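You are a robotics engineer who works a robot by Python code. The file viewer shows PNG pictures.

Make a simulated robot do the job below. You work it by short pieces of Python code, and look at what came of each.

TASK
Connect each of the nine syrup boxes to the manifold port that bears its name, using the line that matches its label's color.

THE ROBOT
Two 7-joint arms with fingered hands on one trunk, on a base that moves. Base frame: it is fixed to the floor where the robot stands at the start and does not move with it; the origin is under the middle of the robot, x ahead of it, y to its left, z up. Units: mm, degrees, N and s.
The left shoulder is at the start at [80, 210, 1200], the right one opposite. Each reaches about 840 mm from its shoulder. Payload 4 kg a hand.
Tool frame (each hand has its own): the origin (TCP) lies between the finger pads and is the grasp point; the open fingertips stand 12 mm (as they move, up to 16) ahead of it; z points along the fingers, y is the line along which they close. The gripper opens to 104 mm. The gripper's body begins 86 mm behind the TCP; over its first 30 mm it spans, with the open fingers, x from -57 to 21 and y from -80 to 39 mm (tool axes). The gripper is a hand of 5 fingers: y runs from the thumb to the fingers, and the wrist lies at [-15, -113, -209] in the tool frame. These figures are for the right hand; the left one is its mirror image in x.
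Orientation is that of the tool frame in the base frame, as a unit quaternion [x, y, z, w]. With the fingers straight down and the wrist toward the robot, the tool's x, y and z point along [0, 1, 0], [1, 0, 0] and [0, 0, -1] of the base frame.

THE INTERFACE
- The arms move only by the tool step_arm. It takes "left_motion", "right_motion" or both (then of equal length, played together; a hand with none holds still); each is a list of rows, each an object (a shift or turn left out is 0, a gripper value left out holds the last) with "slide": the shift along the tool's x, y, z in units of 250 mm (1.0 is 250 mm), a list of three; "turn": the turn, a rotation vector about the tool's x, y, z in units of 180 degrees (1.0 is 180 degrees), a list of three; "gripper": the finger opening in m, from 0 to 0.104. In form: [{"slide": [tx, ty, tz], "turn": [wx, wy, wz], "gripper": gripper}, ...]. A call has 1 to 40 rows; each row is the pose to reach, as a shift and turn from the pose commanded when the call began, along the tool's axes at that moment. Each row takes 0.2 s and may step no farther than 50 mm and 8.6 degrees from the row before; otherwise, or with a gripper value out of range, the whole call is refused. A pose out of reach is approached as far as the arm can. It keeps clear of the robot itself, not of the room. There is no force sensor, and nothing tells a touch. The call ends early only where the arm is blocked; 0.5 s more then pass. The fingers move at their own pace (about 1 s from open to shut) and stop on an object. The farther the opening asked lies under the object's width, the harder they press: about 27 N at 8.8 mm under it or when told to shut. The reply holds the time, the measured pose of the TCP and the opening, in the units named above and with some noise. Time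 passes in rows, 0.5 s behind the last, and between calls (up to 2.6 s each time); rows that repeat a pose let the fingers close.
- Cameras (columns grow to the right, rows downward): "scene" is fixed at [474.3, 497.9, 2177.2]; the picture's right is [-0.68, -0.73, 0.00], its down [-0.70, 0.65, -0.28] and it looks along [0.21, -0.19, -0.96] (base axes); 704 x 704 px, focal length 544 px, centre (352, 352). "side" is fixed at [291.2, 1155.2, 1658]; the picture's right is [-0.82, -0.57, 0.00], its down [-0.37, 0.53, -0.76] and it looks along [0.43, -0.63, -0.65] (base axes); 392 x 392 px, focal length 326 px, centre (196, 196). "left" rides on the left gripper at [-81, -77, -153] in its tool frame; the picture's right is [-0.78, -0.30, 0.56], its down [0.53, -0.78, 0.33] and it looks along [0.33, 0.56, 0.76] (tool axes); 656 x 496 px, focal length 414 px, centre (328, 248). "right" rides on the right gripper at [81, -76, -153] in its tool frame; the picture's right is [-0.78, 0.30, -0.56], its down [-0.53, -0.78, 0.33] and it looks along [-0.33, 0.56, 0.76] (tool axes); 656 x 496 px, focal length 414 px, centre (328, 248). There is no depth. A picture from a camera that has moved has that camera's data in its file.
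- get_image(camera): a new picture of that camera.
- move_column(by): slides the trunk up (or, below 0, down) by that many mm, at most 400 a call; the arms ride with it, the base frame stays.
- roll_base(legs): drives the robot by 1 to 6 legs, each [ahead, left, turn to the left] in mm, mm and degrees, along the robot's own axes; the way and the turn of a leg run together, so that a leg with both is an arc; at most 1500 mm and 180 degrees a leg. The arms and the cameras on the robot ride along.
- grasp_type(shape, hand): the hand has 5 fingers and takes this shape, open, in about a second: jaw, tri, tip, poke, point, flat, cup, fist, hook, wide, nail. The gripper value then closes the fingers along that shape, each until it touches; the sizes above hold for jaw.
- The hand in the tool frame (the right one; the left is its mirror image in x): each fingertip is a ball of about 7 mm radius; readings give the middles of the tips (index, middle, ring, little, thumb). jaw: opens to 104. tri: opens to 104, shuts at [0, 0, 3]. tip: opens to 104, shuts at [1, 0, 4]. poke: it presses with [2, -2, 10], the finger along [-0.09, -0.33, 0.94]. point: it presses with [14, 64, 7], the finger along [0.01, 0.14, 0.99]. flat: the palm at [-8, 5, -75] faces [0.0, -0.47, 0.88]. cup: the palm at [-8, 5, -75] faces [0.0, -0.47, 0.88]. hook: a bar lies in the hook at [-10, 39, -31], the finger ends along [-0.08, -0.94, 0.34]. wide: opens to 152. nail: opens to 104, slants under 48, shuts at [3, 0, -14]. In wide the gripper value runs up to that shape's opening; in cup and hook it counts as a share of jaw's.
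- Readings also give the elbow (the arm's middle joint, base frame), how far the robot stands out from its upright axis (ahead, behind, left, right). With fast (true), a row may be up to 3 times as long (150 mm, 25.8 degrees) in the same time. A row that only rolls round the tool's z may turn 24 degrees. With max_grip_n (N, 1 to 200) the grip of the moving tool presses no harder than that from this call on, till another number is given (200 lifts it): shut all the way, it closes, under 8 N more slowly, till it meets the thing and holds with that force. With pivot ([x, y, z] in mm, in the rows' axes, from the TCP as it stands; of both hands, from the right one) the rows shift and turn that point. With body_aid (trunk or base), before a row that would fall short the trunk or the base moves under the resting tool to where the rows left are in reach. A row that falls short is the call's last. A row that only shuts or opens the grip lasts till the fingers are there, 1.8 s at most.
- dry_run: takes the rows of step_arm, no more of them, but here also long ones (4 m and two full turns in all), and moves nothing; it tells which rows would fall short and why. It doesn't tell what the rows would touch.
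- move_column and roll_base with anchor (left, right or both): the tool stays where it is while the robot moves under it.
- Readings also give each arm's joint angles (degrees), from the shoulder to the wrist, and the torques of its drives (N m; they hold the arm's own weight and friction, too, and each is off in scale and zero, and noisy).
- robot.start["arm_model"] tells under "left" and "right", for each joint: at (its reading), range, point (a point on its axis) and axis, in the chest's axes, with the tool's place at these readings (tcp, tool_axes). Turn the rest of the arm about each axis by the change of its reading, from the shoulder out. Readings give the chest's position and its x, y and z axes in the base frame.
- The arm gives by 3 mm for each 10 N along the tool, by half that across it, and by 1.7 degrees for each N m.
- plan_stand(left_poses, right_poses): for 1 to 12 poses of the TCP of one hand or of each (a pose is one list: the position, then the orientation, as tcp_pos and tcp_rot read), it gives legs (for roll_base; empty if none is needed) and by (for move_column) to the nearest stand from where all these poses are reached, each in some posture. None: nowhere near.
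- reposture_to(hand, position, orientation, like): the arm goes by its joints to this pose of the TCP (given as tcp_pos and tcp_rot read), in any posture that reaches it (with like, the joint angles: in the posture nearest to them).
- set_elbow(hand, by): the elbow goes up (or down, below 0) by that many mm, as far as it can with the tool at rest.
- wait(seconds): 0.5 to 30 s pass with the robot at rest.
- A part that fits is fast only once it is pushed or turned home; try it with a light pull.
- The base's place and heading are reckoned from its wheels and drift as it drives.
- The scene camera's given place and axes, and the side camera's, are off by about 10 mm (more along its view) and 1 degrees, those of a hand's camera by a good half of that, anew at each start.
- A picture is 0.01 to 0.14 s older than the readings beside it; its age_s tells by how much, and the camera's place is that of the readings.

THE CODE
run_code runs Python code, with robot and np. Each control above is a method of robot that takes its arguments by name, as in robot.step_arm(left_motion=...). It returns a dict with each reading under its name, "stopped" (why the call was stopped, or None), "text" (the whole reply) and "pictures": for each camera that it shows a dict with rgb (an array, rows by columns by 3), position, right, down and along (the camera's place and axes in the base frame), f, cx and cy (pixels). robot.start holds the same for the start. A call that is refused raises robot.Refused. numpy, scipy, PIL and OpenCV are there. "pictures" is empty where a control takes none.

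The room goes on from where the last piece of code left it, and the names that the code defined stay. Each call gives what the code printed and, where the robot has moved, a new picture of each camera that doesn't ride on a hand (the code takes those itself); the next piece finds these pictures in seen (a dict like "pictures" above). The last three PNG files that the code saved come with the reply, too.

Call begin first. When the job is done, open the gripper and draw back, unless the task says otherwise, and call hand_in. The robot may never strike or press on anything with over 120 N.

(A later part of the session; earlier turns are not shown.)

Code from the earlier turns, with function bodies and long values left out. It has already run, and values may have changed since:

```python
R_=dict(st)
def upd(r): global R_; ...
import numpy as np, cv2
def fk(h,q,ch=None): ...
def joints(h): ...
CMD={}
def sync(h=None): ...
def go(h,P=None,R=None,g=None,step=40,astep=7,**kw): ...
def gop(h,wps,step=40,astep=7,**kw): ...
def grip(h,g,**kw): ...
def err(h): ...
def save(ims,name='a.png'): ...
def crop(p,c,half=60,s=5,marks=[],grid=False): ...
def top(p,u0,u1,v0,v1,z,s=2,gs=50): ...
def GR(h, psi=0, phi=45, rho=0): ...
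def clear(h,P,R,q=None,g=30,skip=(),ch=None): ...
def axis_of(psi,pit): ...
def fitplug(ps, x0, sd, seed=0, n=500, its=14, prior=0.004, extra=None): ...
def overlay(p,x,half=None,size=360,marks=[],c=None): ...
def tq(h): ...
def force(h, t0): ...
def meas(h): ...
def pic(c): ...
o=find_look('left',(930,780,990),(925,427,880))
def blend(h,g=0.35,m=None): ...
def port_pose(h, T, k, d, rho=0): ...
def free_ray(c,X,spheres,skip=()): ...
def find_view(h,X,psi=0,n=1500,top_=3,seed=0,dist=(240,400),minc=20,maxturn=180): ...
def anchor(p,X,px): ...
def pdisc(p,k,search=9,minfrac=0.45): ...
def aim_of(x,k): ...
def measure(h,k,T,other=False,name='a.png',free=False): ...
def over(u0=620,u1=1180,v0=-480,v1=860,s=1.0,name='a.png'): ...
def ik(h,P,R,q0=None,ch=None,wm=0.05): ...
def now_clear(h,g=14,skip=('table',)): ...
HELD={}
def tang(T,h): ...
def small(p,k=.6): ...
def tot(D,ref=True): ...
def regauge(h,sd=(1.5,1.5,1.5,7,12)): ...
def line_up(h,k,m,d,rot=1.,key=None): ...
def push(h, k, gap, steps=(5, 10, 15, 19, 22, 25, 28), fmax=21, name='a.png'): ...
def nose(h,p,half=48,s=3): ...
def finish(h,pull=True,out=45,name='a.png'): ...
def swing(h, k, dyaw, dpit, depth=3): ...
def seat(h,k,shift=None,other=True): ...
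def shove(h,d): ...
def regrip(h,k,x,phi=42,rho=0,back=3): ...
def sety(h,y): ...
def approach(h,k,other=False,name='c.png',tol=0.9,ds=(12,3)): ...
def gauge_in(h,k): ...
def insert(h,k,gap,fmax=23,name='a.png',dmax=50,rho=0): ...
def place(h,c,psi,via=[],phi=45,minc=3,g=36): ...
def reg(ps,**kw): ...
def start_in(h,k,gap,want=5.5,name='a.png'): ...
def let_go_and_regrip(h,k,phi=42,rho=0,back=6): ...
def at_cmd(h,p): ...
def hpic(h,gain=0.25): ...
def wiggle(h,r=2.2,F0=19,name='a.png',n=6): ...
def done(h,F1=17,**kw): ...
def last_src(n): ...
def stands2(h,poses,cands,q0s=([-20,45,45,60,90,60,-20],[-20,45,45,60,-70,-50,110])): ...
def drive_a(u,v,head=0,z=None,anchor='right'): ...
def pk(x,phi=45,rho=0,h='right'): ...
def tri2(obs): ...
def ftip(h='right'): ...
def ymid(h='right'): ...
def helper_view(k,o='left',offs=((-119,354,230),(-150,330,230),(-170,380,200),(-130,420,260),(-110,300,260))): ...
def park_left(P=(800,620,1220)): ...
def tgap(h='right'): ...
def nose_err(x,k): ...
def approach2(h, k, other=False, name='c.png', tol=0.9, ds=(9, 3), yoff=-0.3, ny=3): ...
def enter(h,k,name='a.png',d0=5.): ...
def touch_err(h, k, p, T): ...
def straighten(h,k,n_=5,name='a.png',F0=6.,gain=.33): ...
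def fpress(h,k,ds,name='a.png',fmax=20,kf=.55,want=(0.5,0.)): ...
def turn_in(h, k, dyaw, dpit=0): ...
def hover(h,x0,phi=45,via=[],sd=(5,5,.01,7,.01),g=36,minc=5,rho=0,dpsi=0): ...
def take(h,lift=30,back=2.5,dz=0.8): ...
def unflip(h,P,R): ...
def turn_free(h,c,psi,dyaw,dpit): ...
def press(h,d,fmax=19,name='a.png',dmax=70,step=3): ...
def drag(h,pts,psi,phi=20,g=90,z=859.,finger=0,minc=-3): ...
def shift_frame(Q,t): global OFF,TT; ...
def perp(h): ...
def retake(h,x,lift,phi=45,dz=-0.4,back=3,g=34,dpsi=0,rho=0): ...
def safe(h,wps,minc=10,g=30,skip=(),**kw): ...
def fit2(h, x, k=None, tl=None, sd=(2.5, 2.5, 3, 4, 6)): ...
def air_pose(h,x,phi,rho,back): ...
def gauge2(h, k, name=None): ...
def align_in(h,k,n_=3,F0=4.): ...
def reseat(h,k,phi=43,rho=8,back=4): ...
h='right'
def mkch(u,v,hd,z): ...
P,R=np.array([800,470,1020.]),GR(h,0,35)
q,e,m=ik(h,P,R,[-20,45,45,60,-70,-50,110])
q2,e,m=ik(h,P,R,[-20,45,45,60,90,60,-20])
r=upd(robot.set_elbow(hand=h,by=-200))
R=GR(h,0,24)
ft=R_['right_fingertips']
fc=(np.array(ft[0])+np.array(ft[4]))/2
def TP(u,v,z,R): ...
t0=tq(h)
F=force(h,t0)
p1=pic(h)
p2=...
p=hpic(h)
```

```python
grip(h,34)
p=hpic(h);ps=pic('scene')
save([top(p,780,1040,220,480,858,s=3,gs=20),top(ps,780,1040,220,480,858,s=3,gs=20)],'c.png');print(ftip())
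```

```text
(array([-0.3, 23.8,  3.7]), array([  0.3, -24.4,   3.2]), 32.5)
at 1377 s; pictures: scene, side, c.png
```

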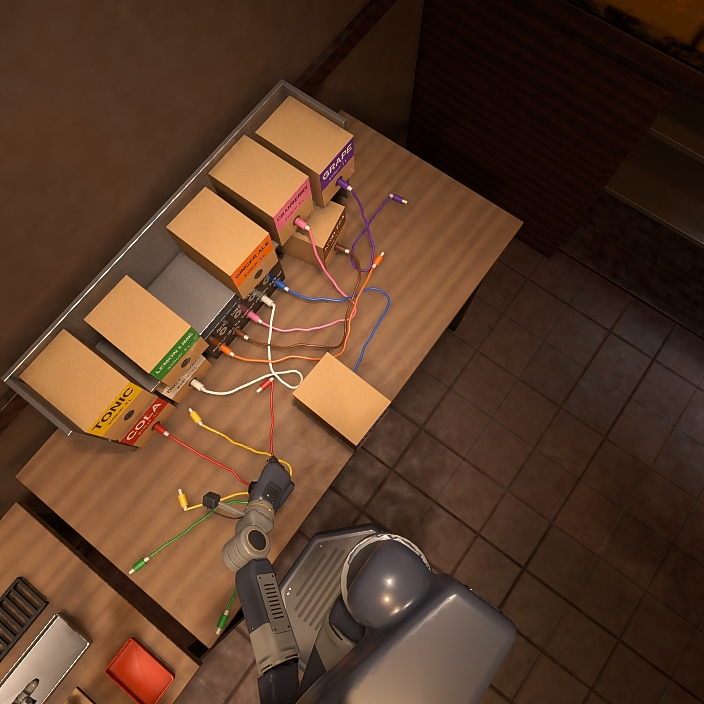

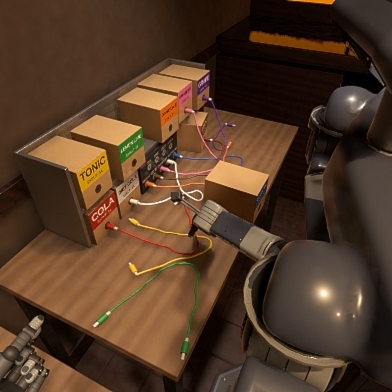

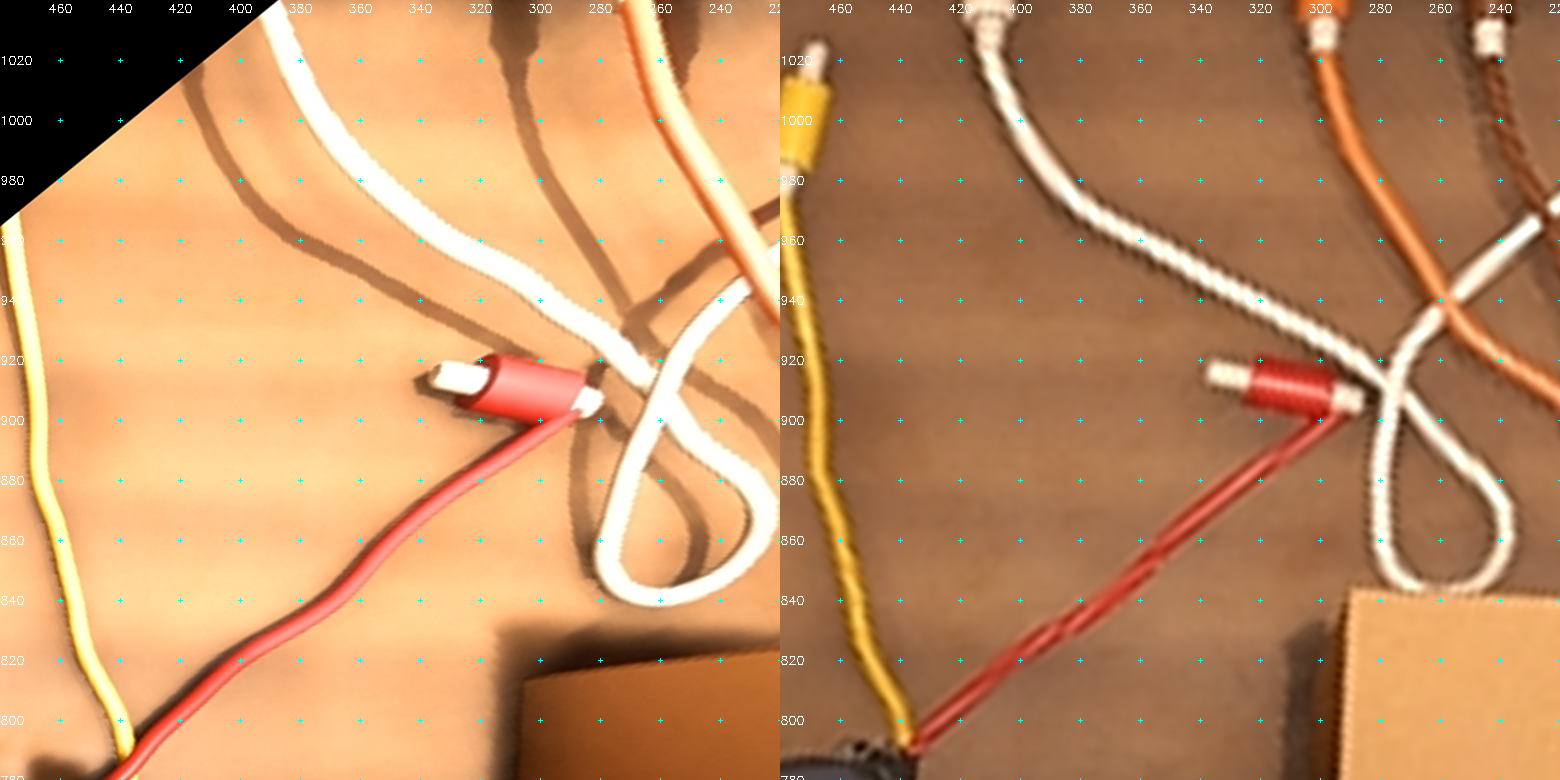

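```python
R=GR(h,-35,35)
safe(h,[(np.array([850,358,900.]),R)],minc=10,g=34);blend(h,.7)
p=hpic(h);print(joints(h),now_clear(h,34))
im=top(p,810,940,280,410,853.2,s=5,gs=10)
save([p,im],'c.png')
```

```text
check right clear (22.2, 'sour', 3, array([850., 358., 900.])) margin 21 ikerr 0.0 qend [-60.9  48.7  96.8  81.8  81.7  61.8 -51.8]
[-59.5  56.1 104.   82.3  72.6  54.8 -50.4] (23.5, 'sour', 3)
at 1379 s; pictures: scene, side, c.png
```

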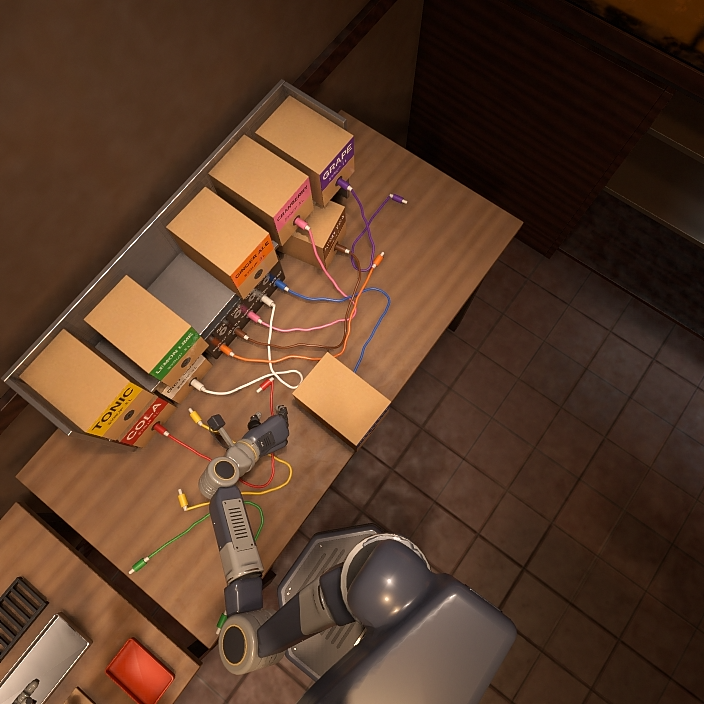

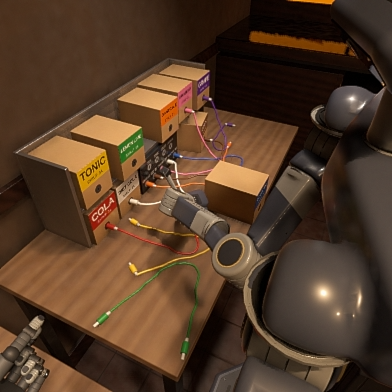

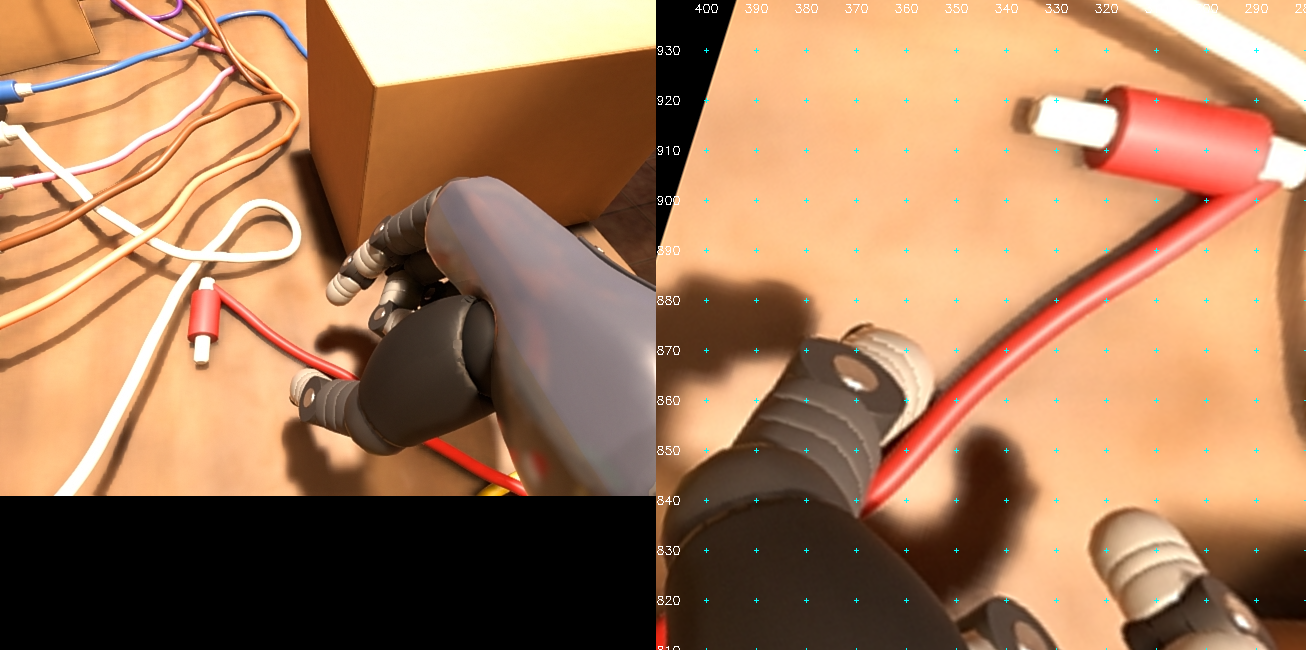

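```python
R=GR(h,-42,35);fc=np.array([0.5,0,3.6])
grip(h,24)
safe(h,[(TP(865,346,870,R),R)],minc=2,g=24,step=12);blend(h,.4);p0=hpic(h);t0=tq(h)
go(h,TP(865,346,857.8,R),R,step=4);F=force(h,t0);print('down',F,err(h)[0])
grip(h,0,max_grip_n=8);print(tgap(h),ftip());p1=pic(h)
go(h,CMD[h][0]+[-5,5,15],step=5);print(tgap(h),ftip());p2=pic(h)
save([crop(p,(310,330),110,2) for p in(p0,p1,p2)],'c.png')
```

```text
check right clear (7.2, 'table', 1, array([863.2, 347.7, 872.7])) margin 50 ikerr 0.0 qend [-50.9  51.7  97.   69.6  72.6  62.8 -40.2]
down [-0.   1.  -0.7] [ 0.5 -0.   0.3]
12.899999999999999 (array([2.3, 5.8, 4.7]), array([ 1. , -7.1,  5.5]), 0.0)
10.5 (array([1.7, 3.7, 4.6]), array([-0.4, -6.8,  4. ]), 0.0)
at 1385 s; pictures: scene, side, c.png
```

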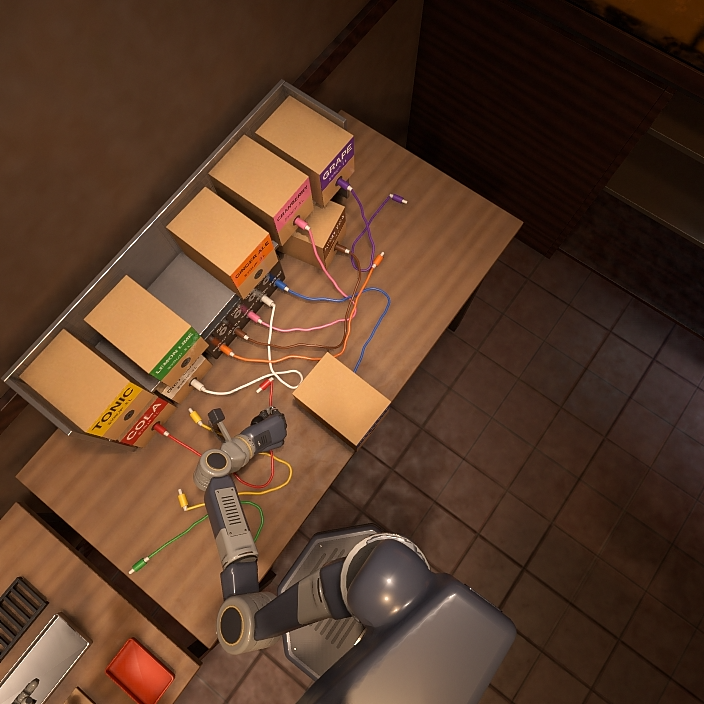

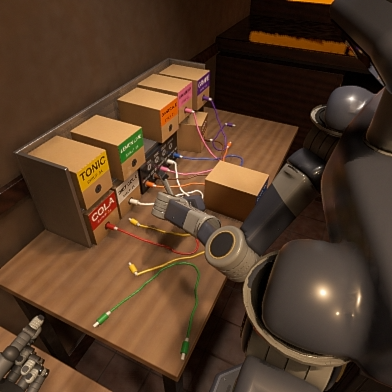

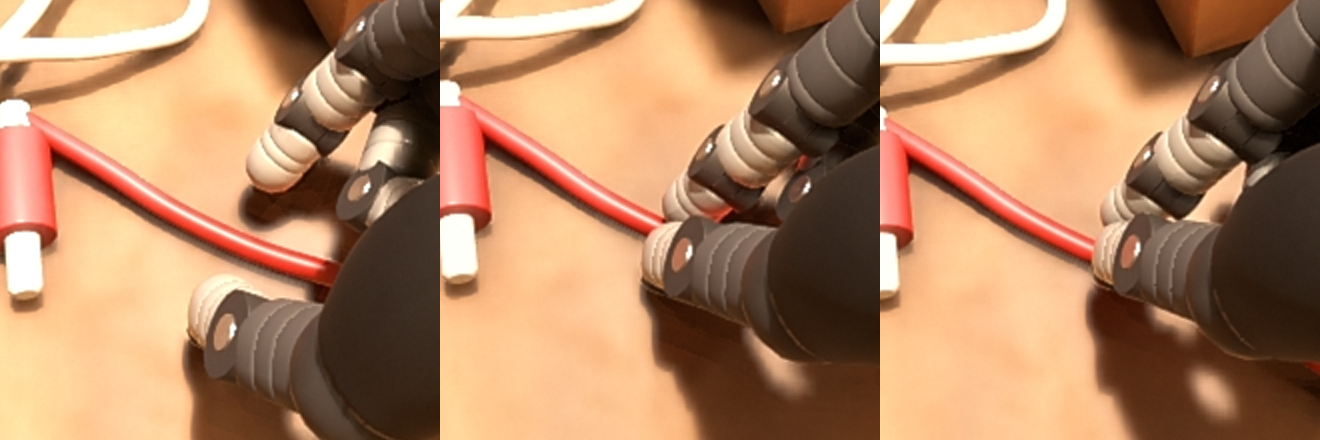

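```python
grip(h,22,max_grip_n=200);R=GR(h,-42,35)
p=hpic(h);im0=top(p,810,940,280,410,853.2,s=3,gs=10)
go(h,TP(865,346,868,R),R,step=5);t0=tq(h);go(h,TP(865,346,858,R),R,step=4);print(force(h,t0));grip(h,5);print(tgap(h),force(h,t0))
ims=[]
for (u,v,ps_) in [(868,362,-34),(868,378,-26),(866,394,-18)]:
    R=GR(h,ps_,35);go(h,TP(u,v,858,R),R,step=3,astep=2);p=pic(h);print(force(h,t0),tgap(h));ims.append(top(p,840,990,280,450,858,s=2.5,gs=20))
save([im0]+ims,'c.png')
```

```text
[-1.3  0.9 -1.1]
9.9 [ 0.4 -0.3 -0.5]
[-2.   1.3 -6.3] 21.8
[-0.6  1.3 -4.4] 18.0
[ 1.8 -0.3 -6.4] 21.5
at 1396 s; pictures: scene, side, c.png
```

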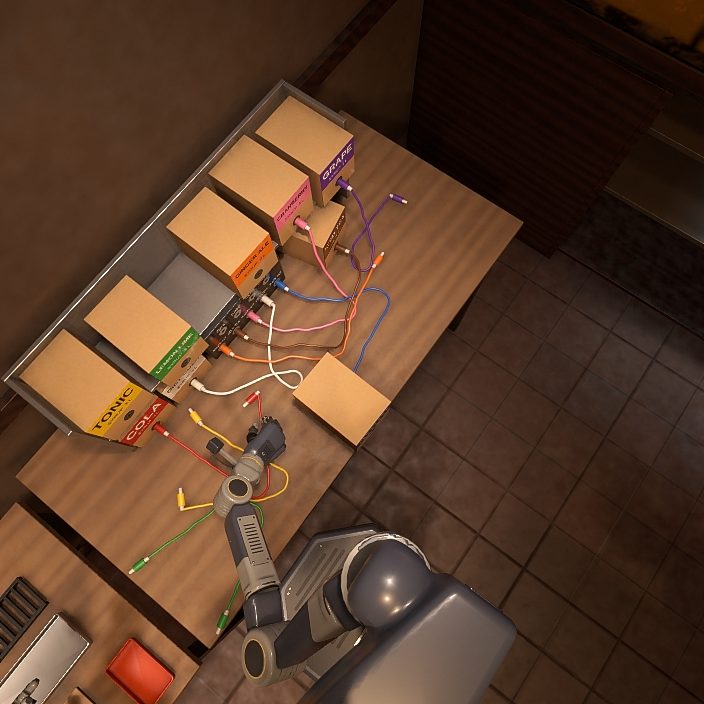

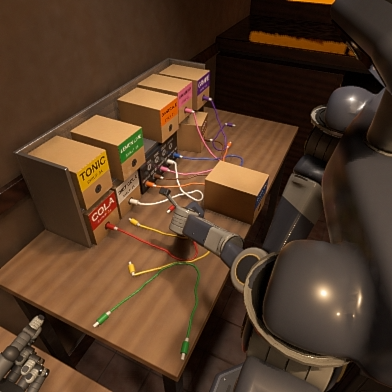

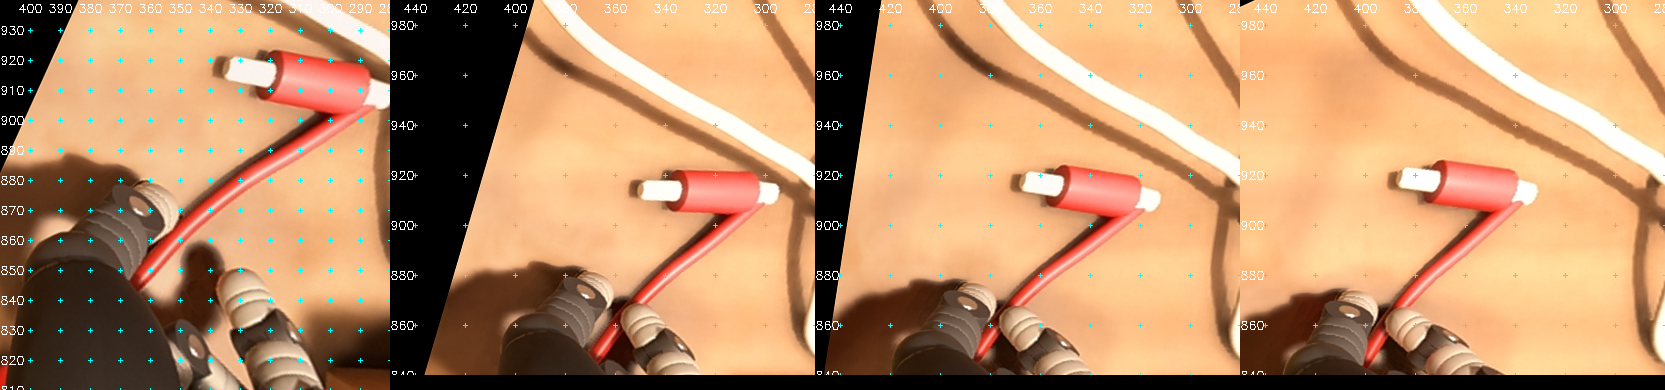

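```python
R=GR(h,-18,35);go(h,TP(842,414,858,R),R,step=3);print(force(h,t0),tgap(h))
grip(h,14);go(h,CMD[h][0]+[0,0,40],step=8);blend(h,.5);grip(h,3);go(h,TP(850,430,910,GR(h,0,35)),GR(h,0,35),step=15);p=hpic(h)
x,s=fitplug([p],[893,378,858,82,0],(12,12,.01,15,.01));print(x,s)
save([overlay(p,x),top(p,820,1000,300,480,858,s=3,gs=20)],'c.png')
```

```text
[-1.6 -0.4 -6.4] 20.5
[913.8 370.6 858.   77.5  -0. ] 0.4236235651918884
at 1403 s; pictures: scene, side, c.png
```

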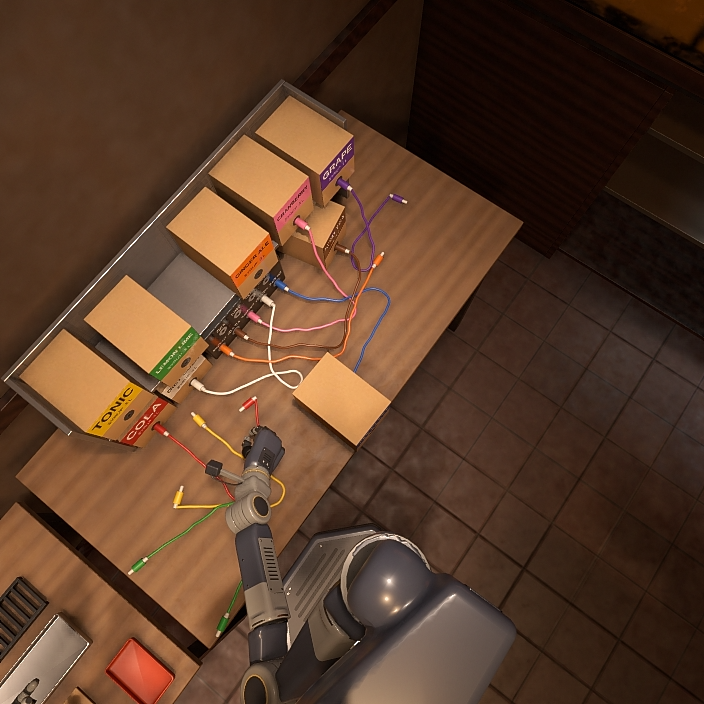

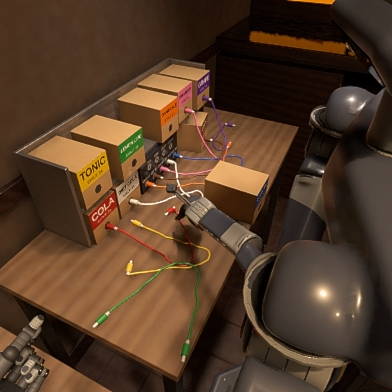

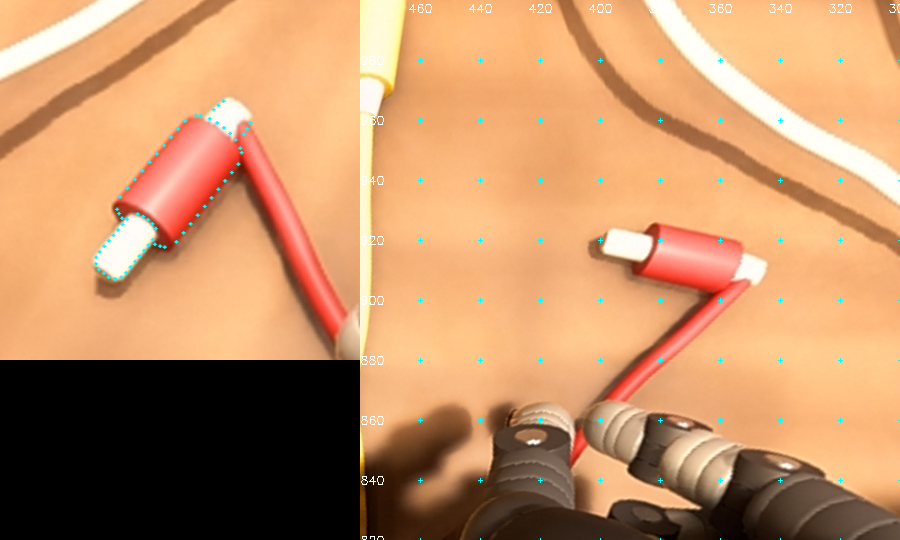

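```python
def TF(u,v,z,R,f): return np.array([u,v,z],float)-R@f
R=GR(h,0,35);fi=np.array(R_['right_fingertips'][0]);tail=x[:2]-axis_of(x[3],0)[:2]*24;print(fi,tail)
def arc(th,r=45): return tail+r*np.array([np.cos(np.radians(th)),np.sin(np.radians(th))])
safe(h,[(TF(*arc(104),875,R,fi),R)],minc=3,g=3,step=12);blend(h,.4);t0=tq(h);go(h,TF(*arc(104),859.3,R,fi),R,step=4);print(force(h,t0));ims=[]
for ths in([95,85,75,65],[55,45,35]):
    gop(h,[(TF(*arc(t),859.3,R,fi),R) for t in ths],step=4);p=pic(h);print(force(h,t0));ims.append(top(p,860,1000,300,440,858,s=3,gs=20))
save(ims,'c.png')
```

```text
[1.  8.2 3.3] [908.6 347.1]
check right clear (11.7, 'table', 1, array([895. , 399. , 877.1])) margin 33 ikerr 0.0 qend [-68.   47.3 107.6  87.9 103.   32.4 -89.7]
[ 1.2 -1.2 -3.4]
[ 5.3 -2.3 -5.2]
[-0.4  0.6  0. ]
at 1410 s; pictures: scene, side, c.png
```

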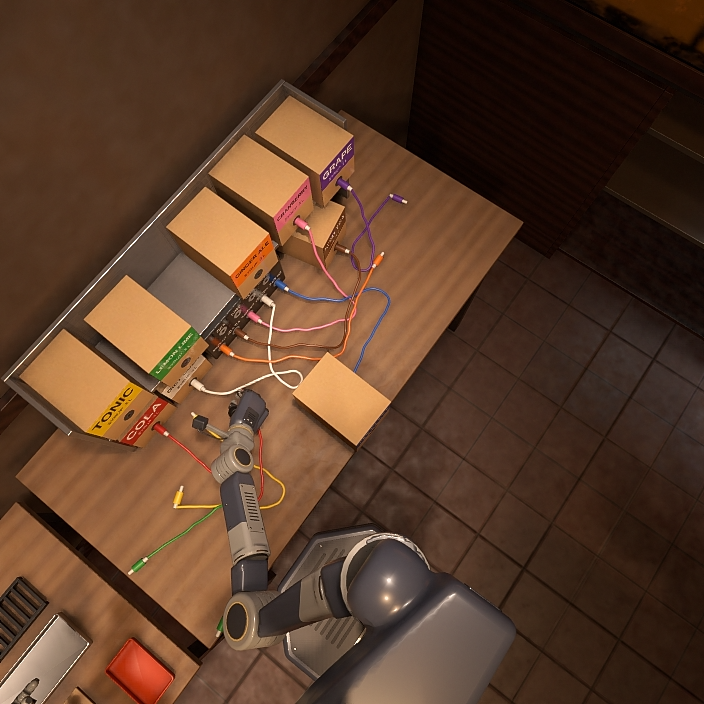

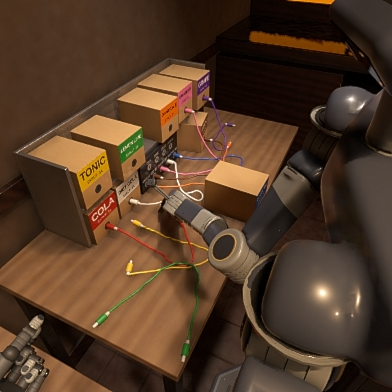

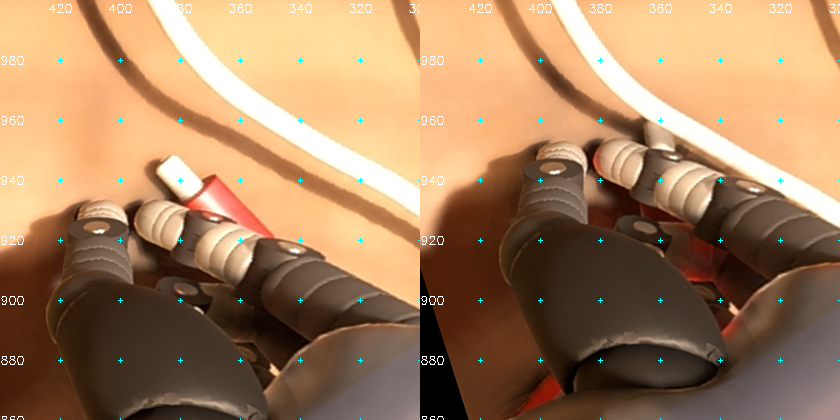

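```python
go(h,CMD[h][0]+[-12,12,8],step=6);go(h,CMD[h][0]+[-15,0,35],step=10);blend(h,.5)
grip(h,34);p=hpic(h);x,s=fitplug([p],[932,353,858,15,0],(8,8,.01,15,.01));print(x,s)
save([overlay(p,x),top(p,860,1000,280,440,858,s=3,gs=20)],'b.png')
ok=hover(h,x[:4],45,g=30)
```

```text
[943.3 349.  858.   25.1  -0. ] 0.196241930555831
check right clear (-19.9, 'sour', 14, array([920.9, 338.4, 901.4])) margin 0 ikerr 5.4 qend [-91.7 -38.9  70.6  92.4 164.   44.8 -52. ]
Traceback (most recent call last):
  File "code257", line 4, in <module>
    ok=hover(h,x[:4],45,g=30)
RuntimeError: path not clear
at 1413 s; pictures: scene, side, b.png
```

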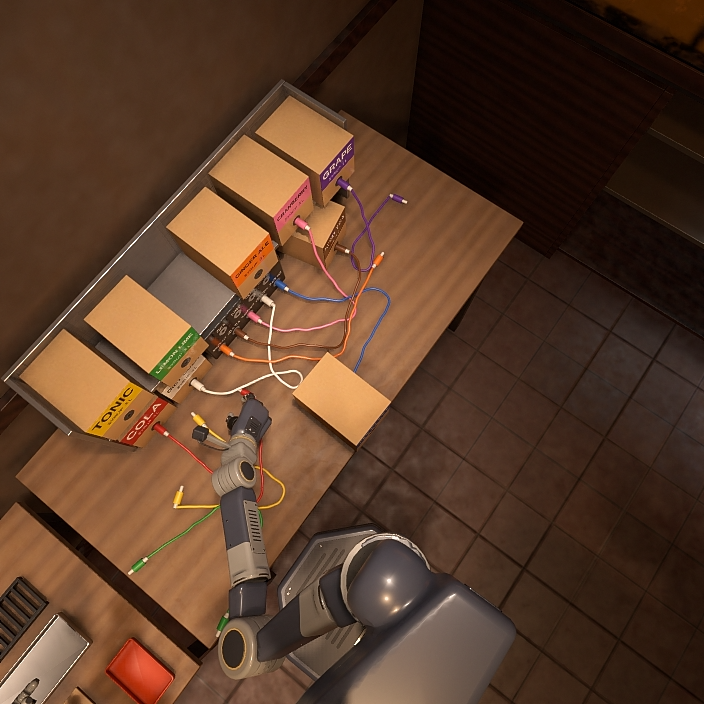

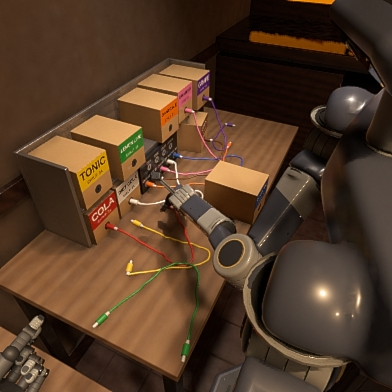

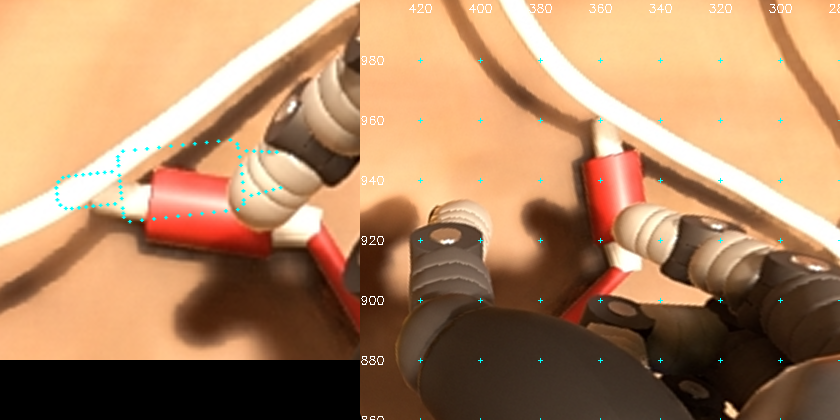

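```python
ok=hover(h,(934,355.5,858,8),45,g=26,sd=(2,2,.01,4,.01),dpsi=-4);print(ok,joints(h))
```

```text
check right clear (13.3, 'sour', 12, array([909.4, 352.2, 901.4])) margin 32 ikerr 0.0 qend [ -68.2   35.1  105.    92.6  131.8   29.  -103.7]
check right clear (13.2, 'table', 1, array([924.7, 354.4, 879.4])) margin 27 ikerr 0.0 qend [ -63.2   35.2  104.1   86.8  136.7   24.1 -110.7]
hover [933.4 355.5 858.   11.1   0. ] 0.23 [933.1 354.1 858.    9.3   0. ] 0.33 clear (19.0, 'sour', 12)
True [ -62.    37.5  106.    86.9  139.2   22.4 -116.1]
at 1416 s; pictures: scene, side, a.png
```

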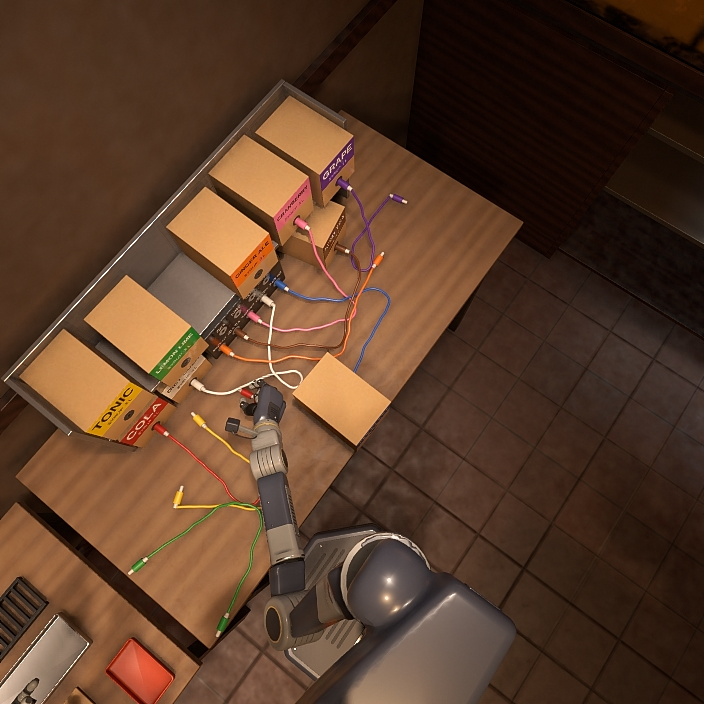

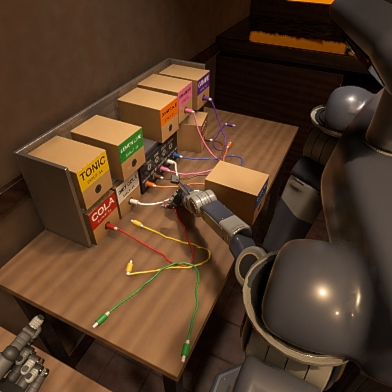

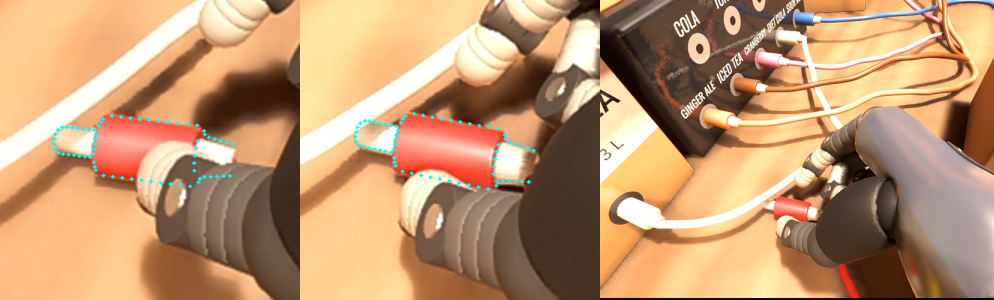

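```python
take(h,lift=5,back=2.5,dz=0.5);print('perp',perp(h),ftip())
R=GR(h,0,45)
safe(h,[(CMD[h][0]+[-22,18,3],CMD[h][1]),(np.array([905,385,925.]),R)],g=14,step=12,astep=4,minc=3);blend(h,.4)
o,p=regauge(h);print(tgap(h),perp(h));save([o,p],'b.png')
```

```text
down [-1.8 -1.7  1.1] [ 3.1 -0.9 -3.4]
shut gap 23.6 (array([ 2.4, 11.7,  4.6]), array([  0.7, -11.9,   3. ]), 11.7)
y raw -0.3 tips 0.3 gap 24.4 (array([ 1.1, 12.5,  3.3]), array([  0.7, -11.9,   3. ]), 11.7)
held T [ 2.7 -0.1  4.7] (41.8, -3.9) score 0.28
perp -0.07084678626869097 (array([ 1.1, 12.5,  3.3]), array([  0.7, -11.9,   3. ]), 11.7)
check right clear (0.8, 'table', 1, array([905.1, 371.1, 867. ])) margin 33 ikerr 0.0 qend [-70.1  47.8 108.9  95.  112.7  26.2 -94.7]
Traceback (most recent call last):
  File "code259", line 3, in <module>
    safe(h,[(CMD[h][0]+[-22,18,3],CMD[h][1]),(np.array([905,385,925.]),R)],g=14,step=12,astep=4,minc=3);blend(h,.4)
    ~~~~^^^^^^^^^^^^^^^^^^^^^^^^^^^^^^^^^^^^^^^^^^^^^^^^^^^^^^^^^^^^^^^^^^^^^^^^^^^^^^^^^^^^^^^^^^^^^^^
RuntimeError: path not clear
at 1419 s; pictures: scene, side, a.png
```

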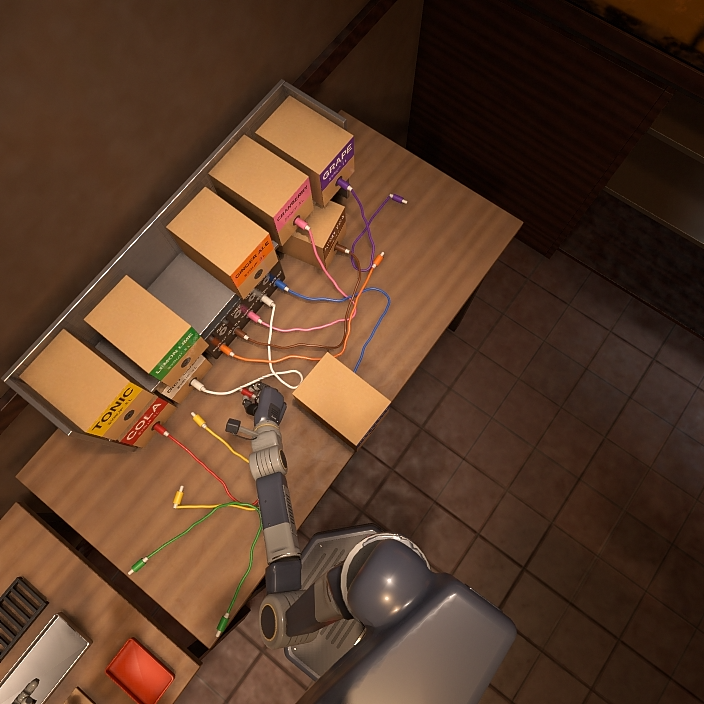

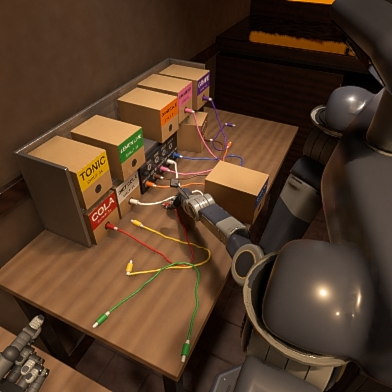

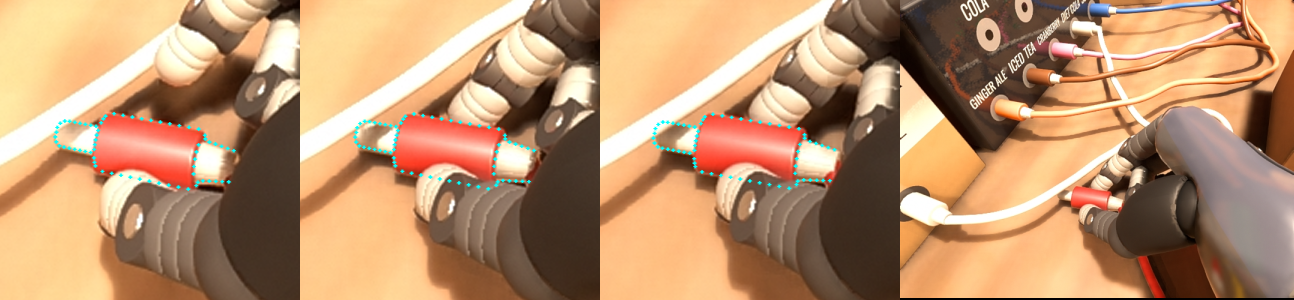

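```python
R=GR(h,0,45)
safe(h,[(CMD[h][0]+[-22,18,5],CMD[h][1]),(np.array([905,385,925.]),R)],g=14,step=10,astep=4,minc=0);blend(h,.4)
o,p=regauge(h);print(tgap(h),perp(h));save([o,p],'b.png')
k='m_cola'
for rho in(0,8,15,22):
    print(rho,[clear(h,*port_pose(h,HELD[h]['T'],k,d,rho),None,14,skip=('rack',)) for d in(22,0,-14)])
```

```text
check right clear (2.8, 'table', 1, array([905.1, 371.1, 869. ])) margin 33 ikerr 0.0 qend [-70.2  47.7 108.8  95.  112.7  26.3 -94.6]
gauge T [2.6 0.  4.1] (43.7, -2.1) score 0.32 w 11.8 x [909.3 385.6 924.2   2.3   1.3]
24.4 -0.539056309923143
0 [(51.9, 'sour', 14), (33.8, 'lemon', 18), (19.8, 'lemon', 18)]
8 [(53.2, 'sour', 14), (33.2, 'lemon', 18), (19.2, 'lemon', 18)]
15 [(54.1, 'sour', 14), (35.7, 'lemon', 18), (22.5, 'lemon', 18)]
22 [(54.6, 'sour', 14), (38.2, 'lemon', 8), (27.1, 'lemon', 8)]
at 1422 s; pictures: scene, side, b.png
```

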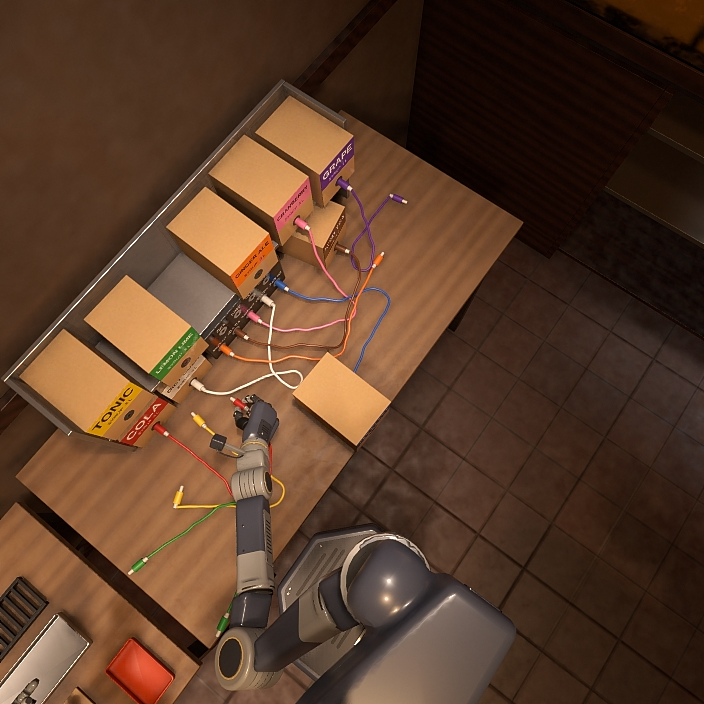

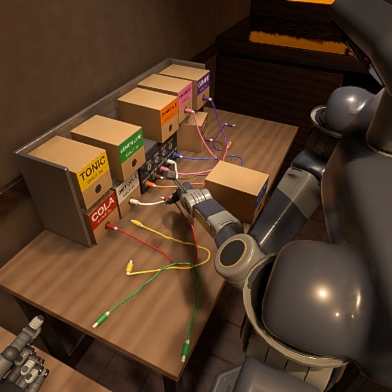

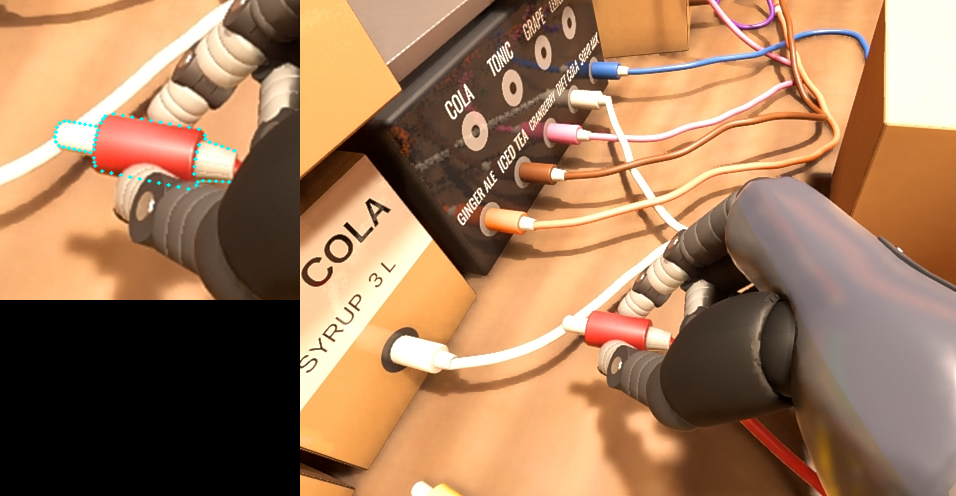

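```python
def elbow(h,by):
    P,R=CMD[h];r=upd(robot.set_elbow(hand=h,by=by));sync(h);print('elbow',r['stopped'],joints(h),fk(h,joints(h))[2][3])
safe(h,[(np.array([930,360,960.]),R)],g=14,step=15,minc=10);blend(h,.4)
elbow(h,-130)
P,R=port_pose(h,HELD[h]['T'],k,22)
safe(h,[(P+[-15,0,8],R),(P,R)],g=14,step=15,astep=4,minc=10);blend(h,.5);print(joints(h))
print(helper_view(k))
sety(h,ymid(h)-.3);m=measure(h,k,HELD[h]['T'],True,'c.png')
```

```text
check right clear (34.5, 'sour', 12, array([930., 360., 960.])) margin 36 ikerr 0.0 qend [ -59.3   54.7  104.6   95.5  119.    26.2 -111.4]
elbow None [-60.1  24.4  76.4  95.6 126.2  52.5 -84.8] [ 498.   574.8 1021.9]
check right clear (29.3, 'sour', 12, array([947.6, 331.4, 957.1])) margin 34 ikerr 0.0 qend [-24.4  32.3  55.   76.3 128.1  46.1 -90.1]
[-29.7  37.2  66.9  76.9 125.2  41.2 -96. ]
check left clear (61.2, 'bottles', 21, array([ 906. ,  528.2, 1057.1])) margin 22 ikerr 0.0 qend [  9.4  49.5 -65.6  68.   75.1 -37.2  76.3]
True
own: shift [-1.2 -1.  -0.2] tip-port [-22.3  -2.    1.1] yaw -2.0 pitch 0.5 score 0.38 T [ 3.3 -0.4  3.6] frac 1.00
two: shift [-1.8  1.1 -2.5] tip-port [-22.1  -2.3   0.5] yaw -1.8 pitch 0.8 score 0.30 T [ 3.1 -0.1  4.3]
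at 1430 s; pictures: scene, side, c.png
```

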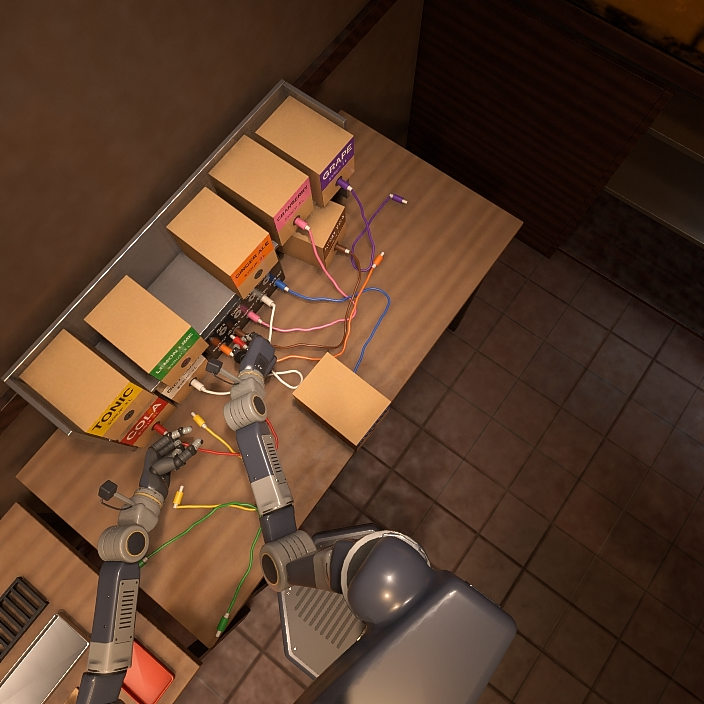

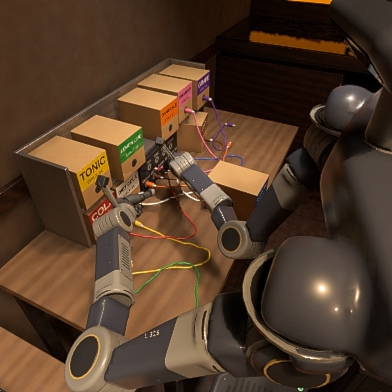

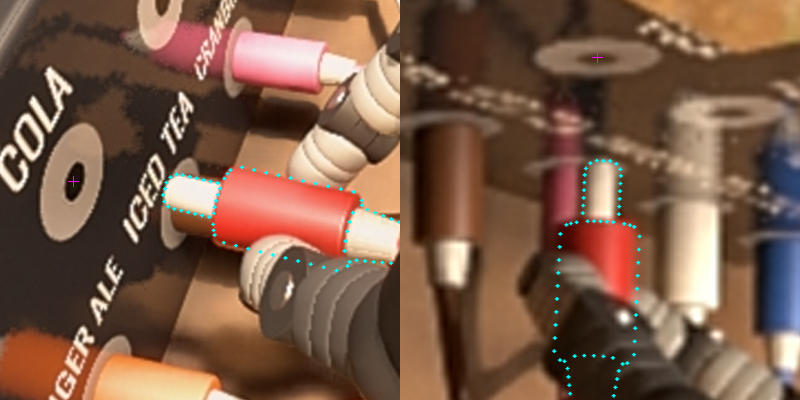

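```python
e=approach(h,k,other=True,ds=(12,3))
if np.hypot(e[1],e[2])<1.1: home=insert(h,k,-e[0],fmax=19)
```

```text
own: shift [-1.3 -1.  -0.3] tip-port [-22.6  -1.7   1.4] yaw -1.9 pitch 0.6 score 0.39 T [ 3.3 -0.5  3.5] frac 1.00
two: shift [-1.8  1.1 -2.5] tip-port [-22.2  -2.1   0.6] yaw -1.8 pitch 0.9 score 0.30 T [ 3.  -0.   4.5]
own: shift [-0.9 -0.3 -0.4] tip-port [-12.1   1.3   0.8] yaw -0.0 pitch -0.3 score 0.40 T [ 3.4 -0.5  3.5] frac 1.00
two: shift [-0.2  1.1 -1.7] tip-port [-11.9   1.1   0.4] yaw 0.1 pitch 0.1 score 0.30 T [ 3.2 -0.3  4.1]
own: shift [-1.4  0.3 -0.8] tip-port [-3.6  1.2 -0.7] yaw -0.2 pitch -0.3 score 0.38 T [ 3.3 -0.5  3.7] frac 0.92
two: shift [-0.3  1.  -1.7] tip-port [-3.3  1.  -1.3] yaw -0.2 pitch -0.1 score 0.30 T [ 3.  -0.2  4.4]
own: shift [-0.9  0.5 -0.7] tip-port [-2.7  0.6  0.9] yaw -0.3 pitch -0.1 score 0.40 T [ 3.4 -0.5  3.9] frac 0.90
two: shift [-0.3  1.1 -1.8] tip-port [-2.8  0.7  1.1] yaw -0.3 pitch -0.2 score 0.30 T [ 3.5 -0.6  3.7]
own: shift [-0.6 -0.4 -0.1] tip-port [-2.5 -0.6  0.3] yaw -0.2 pitch 0.7 score 0.40 T [ 3.9 -0.6  4.6] frac 0.89
two: shift [-0.1  1.2 -1.9] tip-port [-2.5 -0.4  0.7] yaw -0.3 pitch 0.9 score 0.30 T [ 4.  -0.8  4.3]
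clear (18.9, 'rack', 0)
cmd 4 adv -0.0 F [ 7.4 -0.7 -1. ]
      depth -0.1 (off 2.1 px) yaw 2.0 pitch -0.9 s 0.39 T [ 3.1 -0.7  4.3]
cmd 7 adv 3.5 F [ 6.6  0.2 -0.1]
      depth 0.4 (off 2.9 px) yaw 4.1 pitch -1.4 s 0.37 T [ 1.5 -0.7  3.3]
cmd 10 adv 10.7 F [4.  0.4 0.1]
      depth 8.4 (off 0.6 px) yaw 4.1 pitch 4.5 s 0.32 T [ 2.5 -0.7  3.8]
   turned -3.1 clear (7.2, 'rack', 0)
cmd 11 adv 10.2 F [ 7.8 -3.8 -1.1]
      depth 10.4 (off 0.6 px) yaw 2.2 pitch 8.0 s 0.32 T [ 3.3 -0.8  4.8]
cmd 14 adv 10.4 F [ 6.8 -0.9  0.9]
      depth 11.1 (off 0.2 px) yaw 2.8 pitch 10.1 s 0.33 T [ 3.1 -0.6  4.6]
cmd 17 adv 12.1 F [16.3 -3.3 -1.5]
      depth 12.1 (off 1.3 px) yaw 2.5 pitch 9.8 s 0.31 T [ 2.3 -0.4  4.5]
cmd 20 adv 15.2 F [12.9 -0.6  1.1]
      depth 14.4 (off 1.3 px) yaw 2.2 pitch 7.9 s 0.29 T [ 2.2 -0.4  4.4]
HOME bias [0.  3.1 3.6] gap 23.8
at 1438 s; pictures: scene, side, c.png, a.png
```

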